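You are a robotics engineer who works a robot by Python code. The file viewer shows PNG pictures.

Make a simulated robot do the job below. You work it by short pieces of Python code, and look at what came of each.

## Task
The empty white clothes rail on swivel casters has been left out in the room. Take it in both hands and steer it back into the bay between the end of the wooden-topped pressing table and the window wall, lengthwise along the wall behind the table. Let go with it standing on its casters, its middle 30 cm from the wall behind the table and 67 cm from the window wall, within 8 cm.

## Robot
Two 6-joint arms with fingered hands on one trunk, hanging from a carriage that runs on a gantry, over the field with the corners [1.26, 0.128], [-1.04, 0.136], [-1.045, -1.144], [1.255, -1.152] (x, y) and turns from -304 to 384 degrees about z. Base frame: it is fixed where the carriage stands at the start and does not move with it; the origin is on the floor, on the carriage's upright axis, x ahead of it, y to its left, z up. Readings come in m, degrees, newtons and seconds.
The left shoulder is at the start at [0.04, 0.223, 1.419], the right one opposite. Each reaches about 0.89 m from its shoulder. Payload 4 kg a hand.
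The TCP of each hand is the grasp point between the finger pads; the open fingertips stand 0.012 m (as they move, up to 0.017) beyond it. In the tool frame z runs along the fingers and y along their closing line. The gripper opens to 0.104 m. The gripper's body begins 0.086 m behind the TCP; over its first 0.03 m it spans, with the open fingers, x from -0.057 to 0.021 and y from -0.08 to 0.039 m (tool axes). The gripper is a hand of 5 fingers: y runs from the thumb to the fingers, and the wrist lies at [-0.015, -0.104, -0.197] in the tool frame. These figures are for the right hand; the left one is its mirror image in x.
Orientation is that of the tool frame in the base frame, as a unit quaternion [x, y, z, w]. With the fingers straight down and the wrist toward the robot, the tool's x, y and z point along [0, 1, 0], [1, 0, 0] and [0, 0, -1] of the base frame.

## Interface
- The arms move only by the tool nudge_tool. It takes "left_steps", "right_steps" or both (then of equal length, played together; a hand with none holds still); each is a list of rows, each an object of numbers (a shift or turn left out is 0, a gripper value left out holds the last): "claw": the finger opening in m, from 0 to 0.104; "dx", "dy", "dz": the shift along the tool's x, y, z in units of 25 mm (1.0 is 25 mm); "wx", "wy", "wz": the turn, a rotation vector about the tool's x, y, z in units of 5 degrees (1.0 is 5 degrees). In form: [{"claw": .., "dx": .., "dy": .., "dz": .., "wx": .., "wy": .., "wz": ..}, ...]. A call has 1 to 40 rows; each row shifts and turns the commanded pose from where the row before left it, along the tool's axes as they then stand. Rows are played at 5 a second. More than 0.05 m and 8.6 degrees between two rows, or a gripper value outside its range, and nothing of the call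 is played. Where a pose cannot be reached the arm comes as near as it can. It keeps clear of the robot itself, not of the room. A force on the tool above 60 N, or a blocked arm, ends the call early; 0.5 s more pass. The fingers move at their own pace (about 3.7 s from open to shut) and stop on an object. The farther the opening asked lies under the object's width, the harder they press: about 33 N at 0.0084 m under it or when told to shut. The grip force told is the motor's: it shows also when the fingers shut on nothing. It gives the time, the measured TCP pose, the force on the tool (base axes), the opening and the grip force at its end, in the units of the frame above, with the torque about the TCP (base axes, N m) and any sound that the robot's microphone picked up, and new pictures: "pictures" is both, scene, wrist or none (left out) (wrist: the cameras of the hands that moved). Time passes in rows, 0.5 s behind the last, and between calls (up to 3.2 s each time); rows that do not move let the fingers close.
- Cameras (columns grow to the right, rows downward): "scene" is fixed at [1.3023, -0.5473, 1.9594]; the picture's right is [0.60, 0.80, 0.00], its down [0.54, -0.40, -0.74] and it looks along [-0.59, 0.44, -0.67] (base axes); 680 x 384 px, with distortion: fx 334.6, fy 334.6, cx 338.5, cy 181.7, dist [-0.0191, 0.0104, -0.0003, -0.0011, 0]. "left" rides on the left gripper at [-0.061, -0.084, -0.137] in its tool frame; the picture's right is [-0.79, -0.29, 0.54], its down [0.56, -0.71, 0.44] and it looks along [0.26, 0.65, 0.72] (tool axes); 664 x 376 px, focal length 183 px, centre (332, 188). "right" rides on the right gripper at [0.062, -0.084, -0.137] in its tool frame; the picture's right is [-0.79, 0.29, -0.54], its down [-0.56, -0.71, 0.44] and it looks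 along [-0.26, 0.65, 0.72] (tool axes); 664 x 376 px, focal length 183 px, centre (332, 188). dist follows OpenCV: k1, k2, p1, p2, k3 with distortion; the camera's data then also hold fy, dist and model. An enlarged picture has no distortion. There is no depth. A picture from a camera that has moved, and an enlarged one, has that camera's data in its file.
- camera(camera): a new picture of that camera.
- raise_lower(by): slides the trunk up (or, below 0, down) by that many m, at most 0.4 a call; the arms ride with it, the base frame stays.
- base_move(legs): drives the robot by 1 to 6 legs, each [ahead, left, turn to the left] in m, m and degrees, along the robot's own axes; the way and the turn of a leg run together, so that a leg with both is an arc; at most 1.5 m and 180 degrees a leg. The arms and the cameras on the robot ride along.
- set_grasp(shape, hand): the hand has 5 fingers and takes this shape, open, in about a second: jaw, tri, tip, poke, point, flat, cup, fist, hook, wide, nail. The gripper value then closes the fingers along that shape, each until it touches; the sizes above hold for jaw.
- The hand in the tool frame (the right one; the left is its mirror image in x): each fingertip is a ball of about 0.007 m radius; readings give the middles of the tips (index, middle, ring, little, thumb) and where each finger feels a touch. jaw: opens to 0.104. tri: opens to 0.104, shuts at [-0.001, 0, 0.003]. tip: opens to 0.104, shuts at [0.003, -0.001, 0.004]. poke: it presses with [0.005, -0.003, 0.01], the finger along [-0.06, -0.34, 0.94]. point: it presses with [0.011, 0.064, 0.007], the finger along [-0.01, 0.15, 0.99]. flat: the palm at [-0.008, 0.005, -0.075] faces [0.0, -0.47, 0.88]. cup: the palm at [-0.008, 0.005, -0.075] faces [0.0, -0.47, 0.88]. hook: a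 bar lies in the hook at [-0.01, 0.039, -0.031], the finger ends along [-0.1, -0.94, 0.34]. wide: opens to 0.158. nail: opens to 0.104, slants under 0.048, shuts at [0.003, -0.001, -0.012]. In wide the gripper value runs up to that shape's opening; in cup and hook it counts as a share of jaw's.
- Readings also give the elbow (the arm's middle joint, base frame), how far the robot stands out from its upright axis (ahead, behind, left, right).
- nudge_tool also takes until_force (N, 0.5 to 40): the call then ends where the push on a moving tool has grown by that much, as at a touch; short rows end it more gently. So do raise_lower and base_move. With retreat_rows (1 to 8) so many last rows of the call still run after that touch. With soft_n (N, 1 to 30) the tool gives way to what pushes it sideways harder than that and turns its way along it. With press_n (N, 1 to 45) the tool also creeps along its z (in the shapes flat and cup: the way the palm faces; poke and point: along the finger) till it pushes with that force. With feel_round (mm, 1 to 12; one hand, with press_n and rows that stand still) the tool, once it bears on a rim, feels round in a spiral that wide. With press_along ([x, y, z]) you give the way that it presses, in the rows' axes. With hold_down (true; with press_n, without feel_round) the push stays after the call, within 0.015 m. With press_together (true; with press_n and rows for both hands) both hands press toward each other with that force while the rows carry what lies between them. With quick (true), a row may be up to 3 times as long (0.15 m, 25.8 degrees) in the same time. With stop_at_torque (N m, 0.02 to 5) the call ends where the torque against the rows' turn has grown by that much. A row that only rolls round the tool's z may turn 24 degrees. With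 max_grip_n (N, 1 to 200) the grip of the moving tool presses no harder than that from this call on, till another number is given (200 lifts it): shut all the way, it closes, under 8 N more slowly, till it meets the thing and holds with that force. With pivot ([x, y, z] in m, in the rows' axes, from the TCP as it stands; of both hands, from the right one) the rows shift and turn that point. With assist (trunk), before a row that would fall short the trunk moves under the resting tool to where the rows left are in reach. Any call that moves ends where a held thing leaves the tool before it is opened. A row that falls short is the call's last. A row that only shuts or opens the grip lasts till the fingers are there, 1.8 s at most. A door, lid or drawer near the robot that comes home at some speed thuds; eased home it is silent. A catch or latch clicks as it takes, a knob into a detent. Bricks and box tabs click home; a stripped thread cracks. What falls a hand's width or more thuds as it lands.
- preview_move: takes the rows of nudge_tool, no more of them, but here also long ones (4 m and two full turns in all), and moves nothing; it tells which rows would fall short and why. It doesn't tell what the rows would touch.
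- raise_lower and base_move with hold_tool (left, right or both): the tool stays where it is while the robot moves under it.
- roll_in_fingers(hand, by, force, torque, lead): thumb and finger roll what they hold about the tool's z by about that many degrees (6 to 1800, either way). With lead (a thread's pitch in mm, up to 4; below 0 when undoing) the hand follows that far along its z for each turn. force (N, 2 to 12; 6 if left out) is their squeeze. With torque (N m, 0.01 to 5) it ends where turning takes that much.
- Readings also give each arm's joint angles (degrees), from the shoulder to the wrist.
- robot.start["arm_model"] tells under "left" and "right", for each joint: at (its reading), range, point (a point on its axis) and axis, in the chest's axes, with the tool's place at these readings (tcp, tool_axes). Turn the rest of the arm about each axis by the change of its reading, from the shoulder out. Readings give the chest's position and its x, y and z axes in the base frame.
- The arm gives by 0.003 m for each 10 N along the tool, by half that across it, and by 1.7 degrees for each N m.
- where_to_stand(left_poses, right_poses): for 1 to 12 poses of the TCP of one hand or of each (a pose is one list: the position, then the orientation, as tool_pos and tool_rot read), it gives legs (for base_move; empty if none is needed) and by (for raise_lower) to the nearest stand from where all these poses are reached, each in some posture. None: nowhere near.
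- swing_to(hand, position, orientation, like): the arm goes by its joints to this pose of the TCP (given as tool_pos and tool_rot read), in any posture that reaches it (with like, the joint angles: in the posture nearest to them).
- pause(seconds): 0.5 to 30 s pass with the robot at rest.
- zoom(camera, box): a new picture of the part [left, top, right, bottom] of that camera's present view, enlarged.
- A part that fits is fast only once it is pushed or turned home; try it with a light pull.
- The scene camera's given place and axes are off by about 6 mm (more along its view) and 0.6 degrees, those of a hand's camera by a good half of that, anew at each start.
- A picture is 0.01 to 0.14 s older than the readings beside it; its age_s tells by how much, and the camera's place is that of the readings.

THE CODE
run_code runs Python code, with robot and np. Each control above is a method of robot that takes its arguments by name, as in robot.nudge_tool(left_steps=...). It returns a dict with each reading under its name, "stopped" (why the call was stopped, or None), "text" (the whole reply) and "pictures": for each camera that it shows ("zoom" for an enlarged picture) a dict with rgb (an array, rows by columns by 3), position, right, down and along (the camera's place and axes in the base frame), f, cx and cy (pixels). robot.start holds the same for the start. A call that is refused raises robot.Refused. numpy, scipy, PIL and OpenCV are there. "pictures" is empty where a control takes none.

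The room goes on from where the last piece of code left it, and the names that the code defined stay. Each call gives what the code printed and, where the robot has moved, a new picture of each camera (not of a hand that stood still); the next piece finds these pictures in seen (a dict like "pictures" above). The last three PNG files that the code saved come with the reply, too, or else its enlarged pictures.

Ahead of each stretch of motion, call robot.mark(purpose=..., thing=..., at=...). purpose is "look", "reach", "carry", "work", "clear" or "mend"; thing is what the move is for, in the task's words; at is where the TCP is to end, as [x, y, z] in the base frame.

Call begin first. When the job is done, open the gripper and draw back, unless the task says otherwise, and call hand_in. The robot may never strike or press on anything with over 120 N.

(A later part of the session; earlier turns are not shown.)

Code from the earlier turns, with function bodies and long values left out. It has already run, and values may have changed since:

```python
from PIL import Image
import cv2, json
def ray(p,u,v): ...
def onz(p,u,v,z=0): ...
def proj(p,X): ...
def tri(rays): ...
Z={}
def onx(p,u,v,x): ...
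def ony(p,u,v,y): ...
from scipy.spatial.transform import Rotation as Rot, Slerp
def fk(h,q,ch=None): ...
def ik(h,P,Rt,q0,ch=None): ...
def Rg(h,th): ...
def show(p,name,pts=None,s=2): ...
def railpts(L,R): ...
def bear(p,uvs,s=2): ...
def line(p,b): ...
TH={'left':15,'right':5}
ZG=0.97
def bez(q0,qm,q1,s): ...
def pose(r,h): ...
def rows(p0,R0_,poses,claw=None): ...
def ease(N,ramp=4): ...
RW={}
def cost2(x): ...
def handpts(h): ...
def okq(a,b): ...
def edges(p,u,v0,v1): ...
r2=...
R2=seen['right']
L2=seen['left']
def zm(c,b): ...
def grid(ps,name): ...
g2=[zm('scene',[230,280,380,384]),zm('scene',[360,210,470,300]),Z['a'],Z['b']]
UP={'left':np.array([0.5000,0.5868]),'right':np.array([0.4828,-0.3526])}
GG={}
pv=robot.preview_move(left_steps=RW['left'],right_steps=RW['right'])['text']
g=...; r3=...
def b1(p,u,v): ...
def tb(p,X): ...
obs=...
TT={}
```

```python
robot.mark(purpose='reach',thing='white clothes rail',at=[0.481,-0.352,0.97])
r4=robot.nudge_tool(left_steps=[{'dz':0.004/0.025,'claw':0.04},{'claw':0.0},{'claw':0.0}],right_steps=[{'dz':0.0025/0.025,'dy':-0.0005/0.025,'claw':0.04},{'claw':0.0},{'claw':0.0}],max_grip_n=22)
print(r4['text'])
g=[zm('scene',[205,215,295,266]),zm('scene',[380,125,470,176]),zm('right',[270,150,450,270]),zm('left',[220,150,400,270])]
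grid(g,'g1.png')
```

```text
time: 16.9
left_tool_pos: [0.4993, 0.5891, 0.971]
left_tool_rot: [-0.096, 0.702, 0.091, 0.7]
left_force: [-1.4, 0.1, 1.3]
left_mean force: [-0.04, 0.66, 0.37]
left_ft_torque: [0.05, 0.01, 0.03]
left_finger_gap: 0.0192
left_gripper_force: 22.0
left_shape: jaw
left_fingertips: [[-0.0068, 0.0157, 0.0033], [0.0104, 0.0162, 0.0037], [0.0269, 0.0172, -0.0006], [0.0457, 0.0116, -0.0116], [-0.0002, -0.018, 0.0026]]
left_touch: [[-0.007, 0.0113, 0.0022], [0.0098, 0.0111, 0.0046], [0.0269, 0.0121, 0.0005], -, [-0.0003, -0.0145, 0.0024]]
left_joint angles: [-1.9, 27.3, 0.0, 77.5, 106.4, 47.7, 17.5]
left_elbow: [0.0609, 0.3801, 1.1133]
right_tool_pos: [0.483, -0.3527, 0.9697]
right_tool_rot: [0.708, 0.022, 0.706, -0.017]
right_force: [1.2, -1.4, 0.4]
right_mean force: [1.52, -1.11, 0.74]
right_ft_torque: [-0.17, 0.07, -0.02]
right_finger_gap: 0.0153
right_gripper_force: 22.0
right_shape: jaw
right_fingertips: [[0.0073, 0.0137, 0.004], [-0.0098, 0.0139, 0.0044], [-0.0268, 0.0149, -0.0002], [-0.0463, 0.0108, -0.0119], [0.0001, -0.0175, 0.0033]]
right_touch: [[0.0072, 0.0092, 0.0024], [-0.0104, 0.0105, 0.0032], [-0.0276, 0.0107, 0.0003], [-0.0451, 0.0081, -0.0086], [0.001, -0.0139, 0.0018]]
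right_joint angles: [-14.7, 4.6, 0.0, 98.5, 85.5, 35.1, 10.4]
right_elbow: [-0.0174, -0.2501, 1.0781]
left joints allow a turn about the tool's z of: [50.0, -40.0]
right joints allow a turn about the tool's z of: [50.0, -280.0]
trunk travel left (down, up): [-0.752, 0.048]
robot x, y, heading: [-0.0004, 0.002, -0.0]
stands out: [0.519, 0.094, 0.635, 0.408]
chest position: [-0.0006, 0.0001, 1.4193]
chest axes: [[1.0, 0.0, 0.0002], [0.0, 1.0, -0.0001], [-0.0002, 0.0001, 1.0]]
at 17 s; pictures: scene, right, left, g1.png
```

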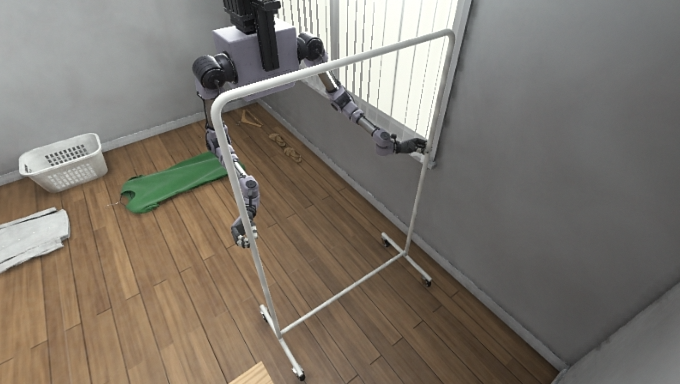

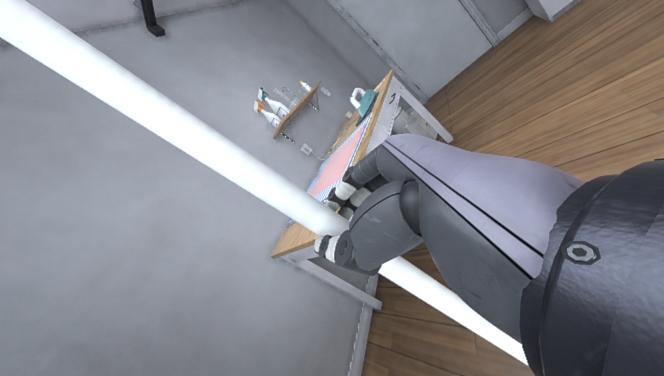

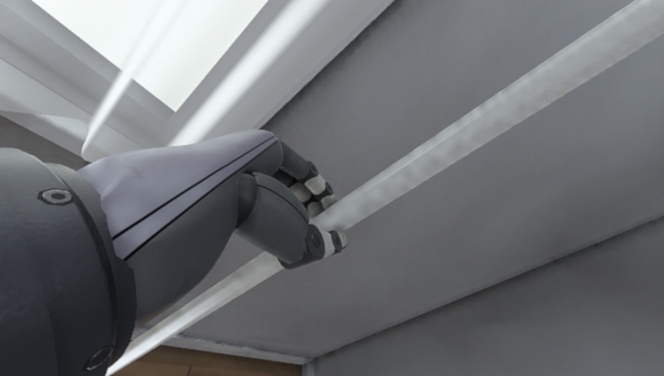

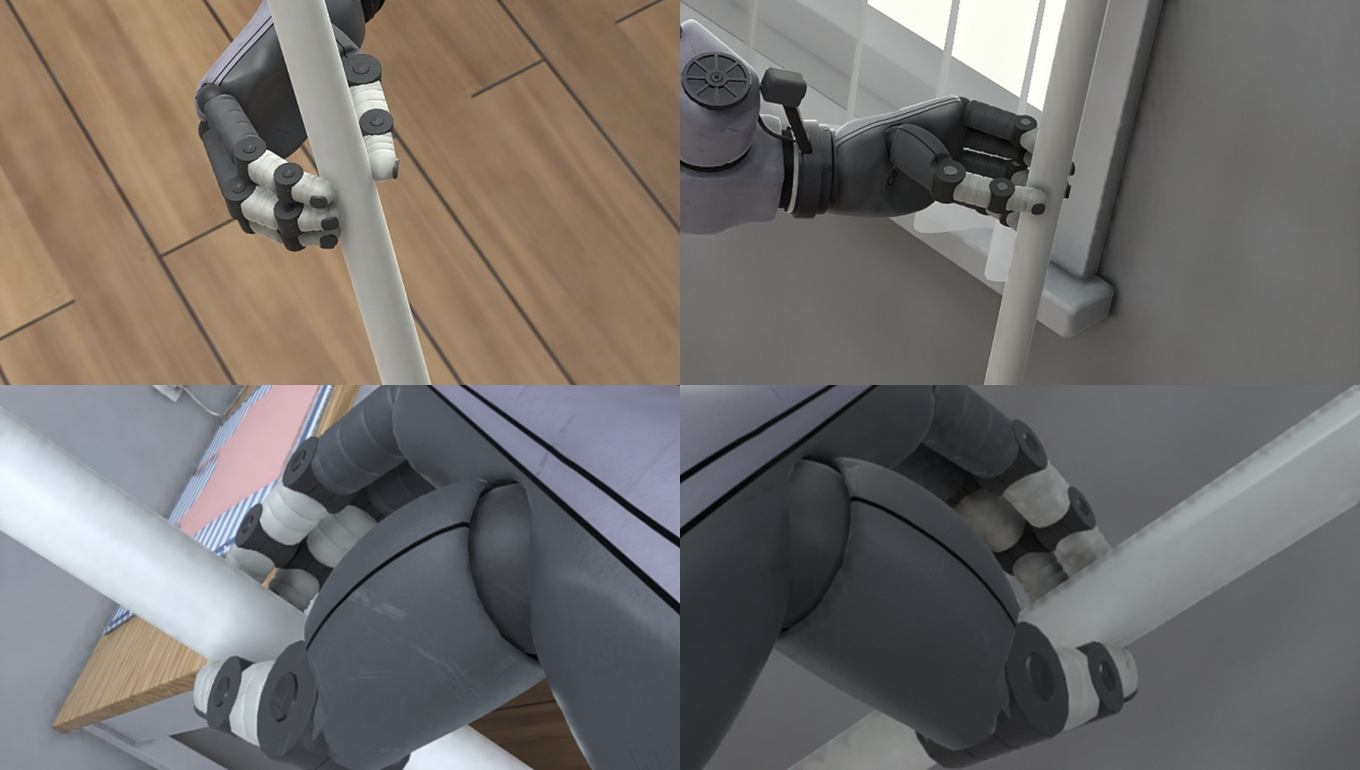

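```python
robot.mark(purpose='carry',thing='white clothes rail',at=[1.22,-0.347,0.97])
r5=robot.base_move(legs=[[0.58,-0.008,1.0]])
print(r5['text'])
```

```text
time: 20.3
left_tool_pos: [1.0651, 0.5939, 0.9702]
left_tool_rot: [-0.099, 0.701, 0.099, 0.699]
left_force: [0.2, 1.7, -0.5]
left_ft_torque: [0.12, 0.0, 0.01]
left_finger_gap: 0.0175
left_gripper_force: 21.4
left_shape: jaw
left_fingertips: [[-0.0071, 0.0152, 0.0045], [0.0104, 0.0162, 0.0037], [0.0271, 0.0168, 0.0], [0.0447, 0.0106, -0.012], [-0.0002, -0.018, 0.0026]]
left_touch: [[-0.0067, 0.0113, 0.0022], [0.0099, 0.0114, 0.0043], [0.0268, 0.0102, -0.0001], -, [0.0005, -0.0143, 0.0019]]
left_joint angles: [-1.9, 27.3, 0.0, 77.4, 106.1, 47.7, 17.6]
left_elbow: [0.6292, 0.3789, 1.1102]
right_tool_pos: [1.0614, -0.3479, 0.9697]
right_tool_rot: [0.706, 0.026, 0.707, -0.023]
right_force: [1.9, 0.2, 0.2]
right_ft_torque: [-0.1, 0.04, 0.04]
right_finger_gap: 0.0146
right_gripper_force: 22.1
right_shape: jaw
right_fingertips: [[0.0073, 0.0137, 0.004], [-0.0096, 0.0142, 0.0041], [-0.0268, 0.0149, -0.0002], [-0.0464, 0.0124, -0.0135], [-0.0004, -0.0187, 0.0028]]
right_touch: [[0.0069, 0.0099, 0.003], [-0.0095, 0.0101, 0.0035], [-0.0274, 0.01, -0.0002], [-0.0459, 0.0077, -0.0099], [0.0003, -0.0138, 0.0012]]
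right_joint angles: [-14.7, 4.6, 0.0, 98.5, 85.2, 35.1, 11.0]
right_elbow: [0.5589, -0.2538, 1.079]
trunk travel left (down, up): [-0.752, 0.048]
robot x, y, heading: [0.5747, -0.0069, 0.8]
stands out: [0.519, 0.094, 0.635, 0.408]
chest position: [0.5745, -0.0032, 1.4193]
chest axes: [[0.9999, 0.0159, -0.0001], [-0.0159, 0.9999, 0.0001], [0.0001, -0.0001, 1.0]]
at 20 s; pictures: scene, right, left
```

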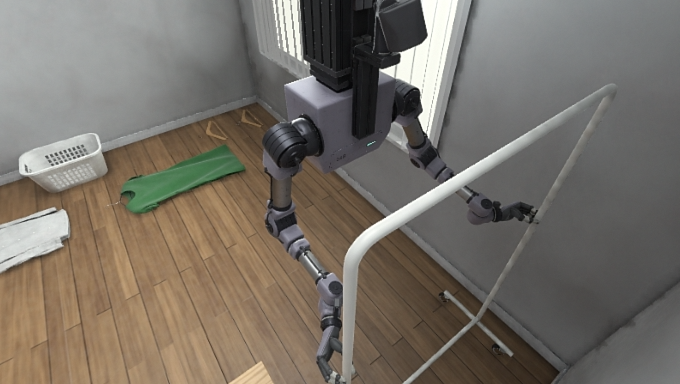

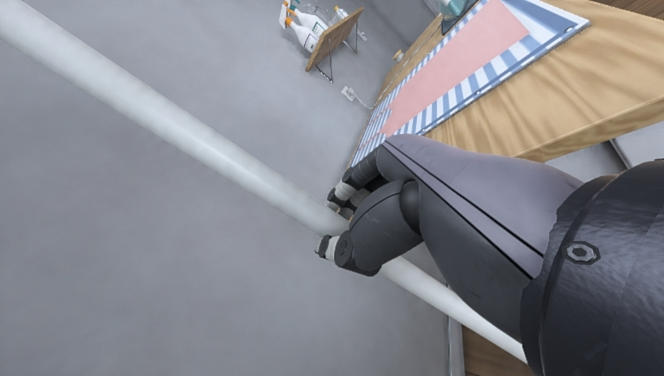

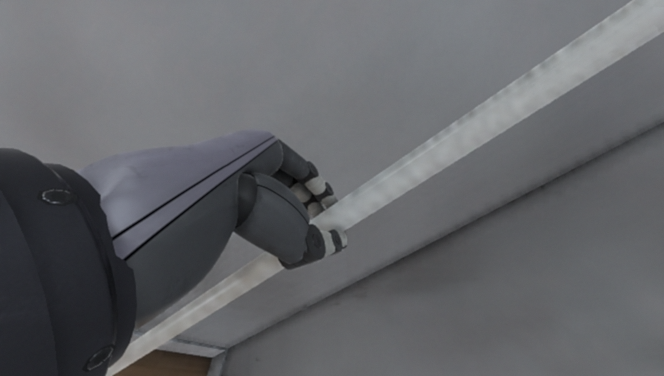

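```python
Z['m']=zm('scene',[420,280,604,384])
for uv in [(0,0)]: pass
Lp=np.array(r5['left_tool_pos'][:2])+[0.003,-0.001];Rp=np.array(r5['right_tool_pos'][:2])+[0,0.002]
show(Z['m'],'m.png',np.vstack([railpts(Lp,Rp),[[1.518,0.783,0]]]))
print((Lp+Rp)/2)
print('back wall by right cam',onz(seen['right'],463,372),onz(seen['right'],462,335))
```

```text
[1.065 0.123]
back wall by right cam [ 1.5   -0.345  0.   ] [ 1.493 -0.471  0.   ]
at 20 s; pictures: m.png
```

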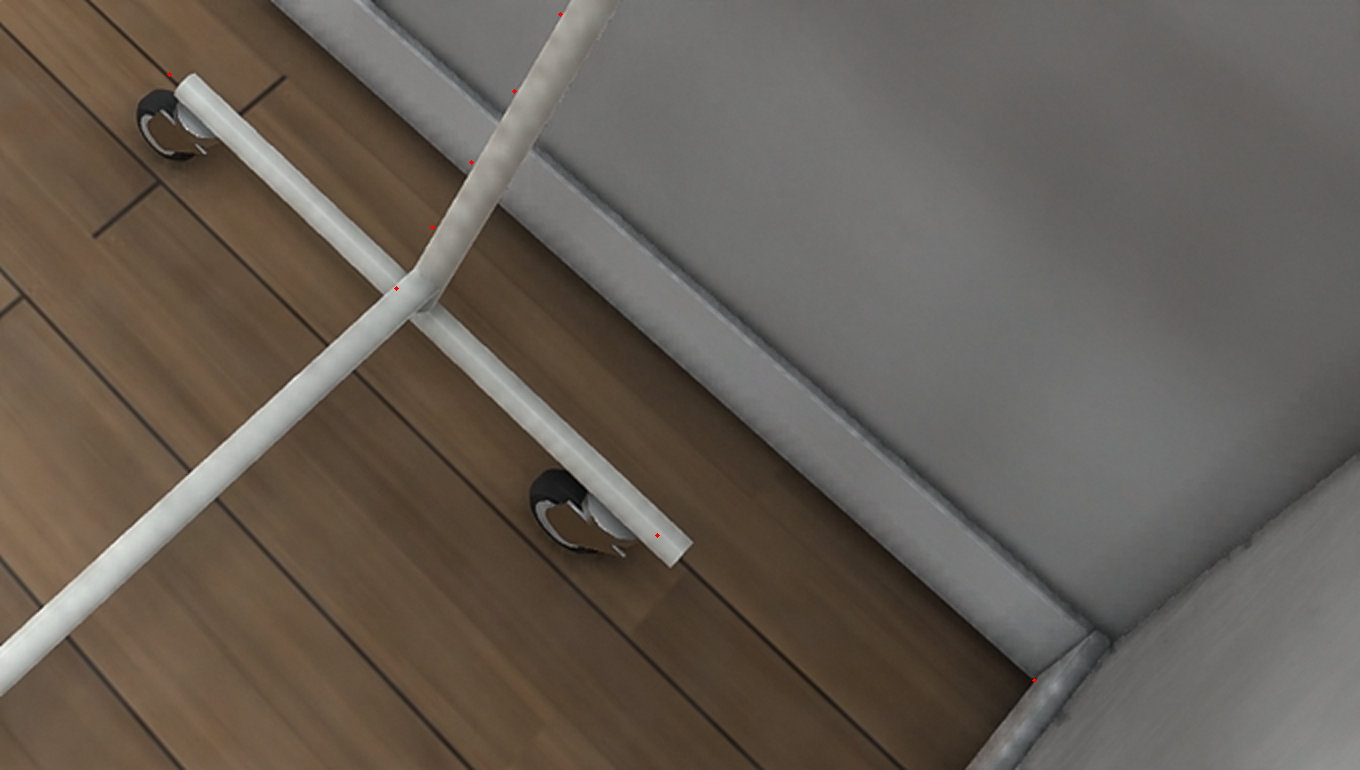

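```python
m=Z['m'];foot=(onz(m,186/2,84/2,.097)+onz(m,682/2,555/2,.097))/2;cor=onz(m,1112/2,641/2,.082)
print(foot,cor,cor-foot)
robot.mark(purpose='carry',thing='white clothes rail',at=[1.21,-0.346,0.97])
r6=robot.base_move(legs=[[0.149,0,0]])
print(r6['text'])
Z['n']=zm('scene',[420,280,604,384])
```

```text
[1.084 0.598 0.097] [1.529 0.797 0.082] [ 0.445  0.199 -0.015]
time: 22.3
left_tool_pos: [1.2125, 0.5941, 0.9694]
left_tool_rot: [-0.098, 0.701, 0.099, 0.699]
left_force: [0.0, -2.9, 1.9]
left_ft_torque: [0.1, 0.03, 0.0]
left_finger_gap: 0.0175
left_gripper_force: 22.0
left_shape: jaw
left_fingertips: [[-0.0071, 0.0152, 0.0045], [0.0104, 0.0162, 0.0037], [0.0271, 0.0168, 0.0], [0.0447, 0.0106, -0.012], [-0.0002, -0.0187, 0.0021]]
left_touch: [[-0.007, 0.0114, 0.0032], [0.0098, 0.011, 0.0032], [0.027, 0.0106, -0.0006], -, [-0.0001, -0.0142, 0.0025]]
left_joint angles: [-1.9, 27.2, 0.0, 77.4, 105.9, 47.7, 17.6]
left_elbow: [0.7747, 0.38, 1.111]
right_tool_pos: [1.2089, -0.3479, 0.9694]
right_tool_rot: [0.707, 0.027, 0.706, -0.022]
right_force: [-2.5, -2.4, 0.5]
right_ft_torque: [-0.14, 0.07, 0.06]
right_finger_gap: 0.0145
right_gripper_force: 22.1
right_shape: jaw
right_fingertips: [[0.0073, 0.0137, 0.004], [-0.0101, 0.0148, 0.0052], [-0.0268, 0.0149, -0.0002], [-0.0464, 0.0124, -0.0135], [-0.0001, -0.0174, 0.0031]]
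right_touch: [[0.0069, 0.0104, 0.0021], [-0.0096, 0.01, 0.0027], [-0.0272, 0.0113, -0.0002], [-0.0454, 0.0077, -0.01], [-0.0002, -0.014, 0.0006]]
right_joint angles: [-14.8, 4.7, 0.0, 98.6, 85.2, 35.1, 10.8]
right_elbow: [0.7084, -0.2514, 1.0793]
trunk travel left (down, up): [-0.752, 0.048]
robot x, y, heading: [0.7233, -0.0001, 1.1]
stands out: [0.519, 0.094, 0.634, 0.409]
chest position: [0.7221, -0.0004, 1.4202]
chest axes: [[0.9999, 0.014, -0.0002], [-0.014, 0.9999, -0.0005], [0.0002, 0.0005, 1.0]]
at 22 s; pictures: scene, right, left, 113_zoom.png
```

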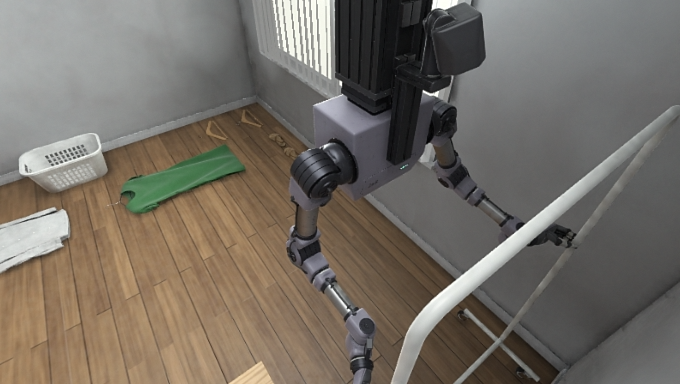

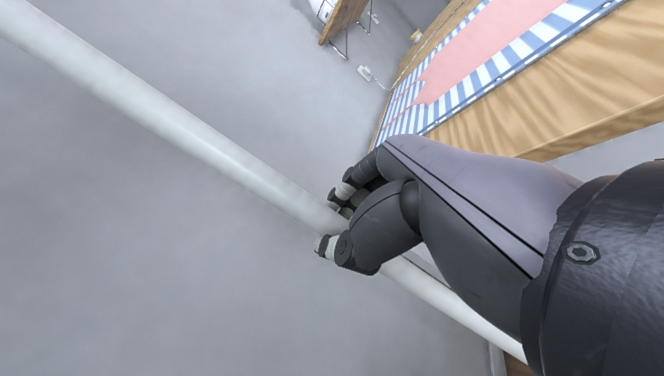

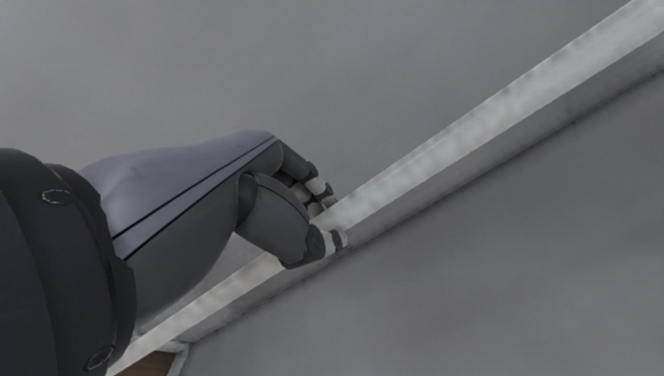

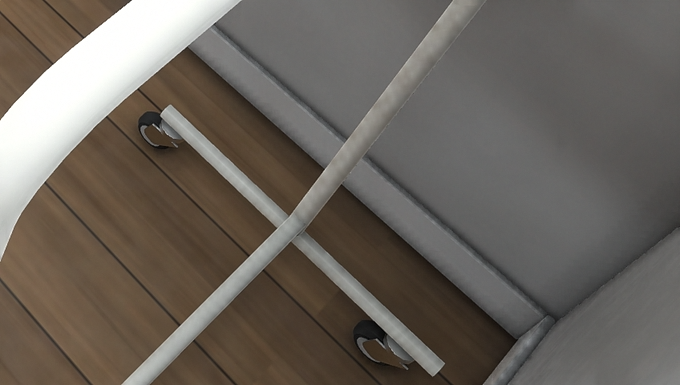

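```python
m=Z['n'];foot=(onz(m,166,110,.097)+onz(m,439,371,.097))/2;print('middle from walls',(cor-foot)[:2]+[0.003,0.47])
for h in UP:
    P,R=pose(r6,h);G=P-R[:,2]*0.16;GG[h]=G
    RW[h]=[{'claw':0.042}]+rows(P,R,[(P+(G-P)*s,R) for s in ease(10,3)],0.104)
pv=robot.preview_move(left_steps=RW['left'],right_steps=RW['right'])['text'];print(pv)
if pv.startswith('every'):
    robot.mark(purpose='clear',thing='white clothes rail',at=[float(x) for x in GG['right']])
    r7=robot.nudge_tool(left_steps=RW['left'],right_steps=RW['right'])
    print(r7['text'])
    Z['o']=zm('scene',[420,280,604,384])
```

```text
middle from walls [0.3  0.67]
every row is in reach
left fingertips at the last pose, as now bent (base frame): [[1.06, 0.566, 0.979], [1.059, 0.567, 0.962], [1.055, 0.566, 0.945], [1.045, 0.558, 0.927], [1.067, 0.533, 0.972]]
right fingertips at the last pose, as now bent (base frame): [[1.054, -0.372, 0.977], [1.055, -0.372, 0.96], [1.05, -0.374, 0.943], [1.037, -0.372, 0.924], [1.051, -0.34, 0.97]]
time: 26.0
left_tool_pos: [1.0596, 0.5515, 0.9715]
left_tool_rot: [-0.098, 0.701, 0.099, 0.699]
left_force: [-0.9, 0.3, 0.2]
left_ft_torque: [-0.05, 0.02, -0.01]
left_finger_gap: 0.0954
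left_gripper_force: 0.0
left_shape: jaw
left_fingertips: [[-0.0117, 0.0572, 0.0028], [0.0098, 0.0595, 0.0038], [0.0315, 0.059, 0.0007], [0.0554, 0.0537, -0.0187], [0.0001, -0.059, 0.0011]]
left_joint angles: [-29.5, 29.9, 0.0, 101.1, 105.8, 60.1, 22.7]
left_elbow: [0.6363, 0.393, 1.1413]
right_tool_pos: [1.0497, -0.3586, 0.9691]
right_tool_rot: [0.707, 0.027, 0.706, -0.022]
right_force: [1.0, 0.8, 0.0]
right_ft_torque: [0.01, -0.01, -0.01]
right_finger_gap: 0.0978
right_gripper_force: 0.0
right_shape: jaw
right_fingertips: [[0.0111, 0.0561, 0.0041], [-0.01, 0.0588, 0.0038], [-0.0314, 0.0597, 0.0002], [-0.0552, 0.0537, -0.0185], [-0.0004, -0.059, 0.0016]]
right_joint angles: [-38.4, 4.5, 0.0, 110.9, 70.5, 39.2, 28.3]
right_elbow: [0.5749, -0.2526, 1.1331]
left joints allow a turn about the tool's z of: [210.0, -110.0]
right joints allow a turn about the tool's z of: [110.0, -250.0]
trunk travel left (down, up): [-0.752, 0.048]
robot x, y, heading: [0.7235, -0.0001, 1.1]
stands out: [0.371, 0.214, 0.617, 0.439]
chest position: [0.7225, -0.0, 1.4202]
chest axes: [[0.9999, 0.014, 0.0], [-0.014, 0.9999, 0.0], [0.0, 0.0, 1.0]]
at 26 s; pictures: scene, right, left, 117_zoom.png
```

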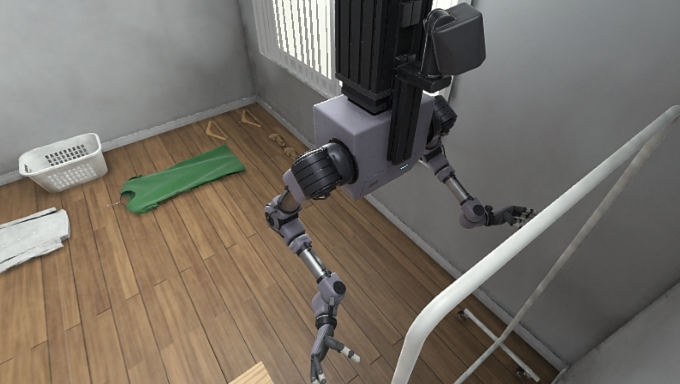

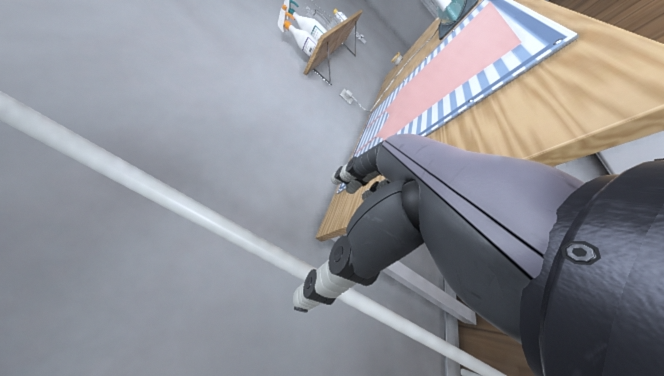

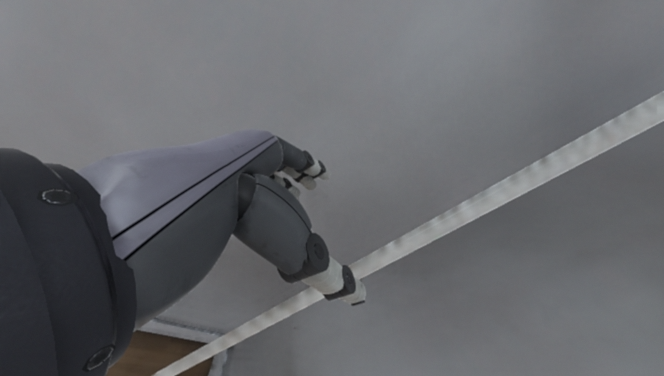

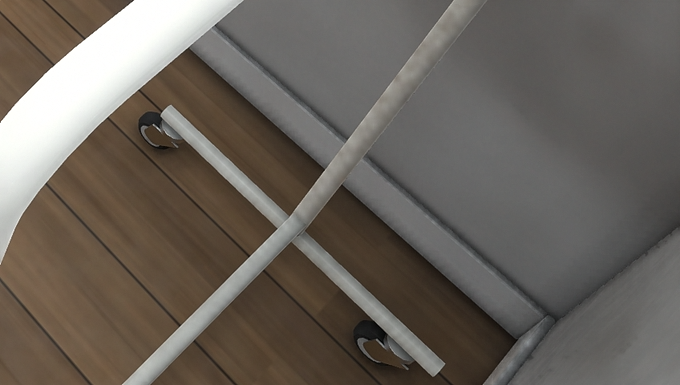

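Request:
hand_in()

```text
Handed in.
```

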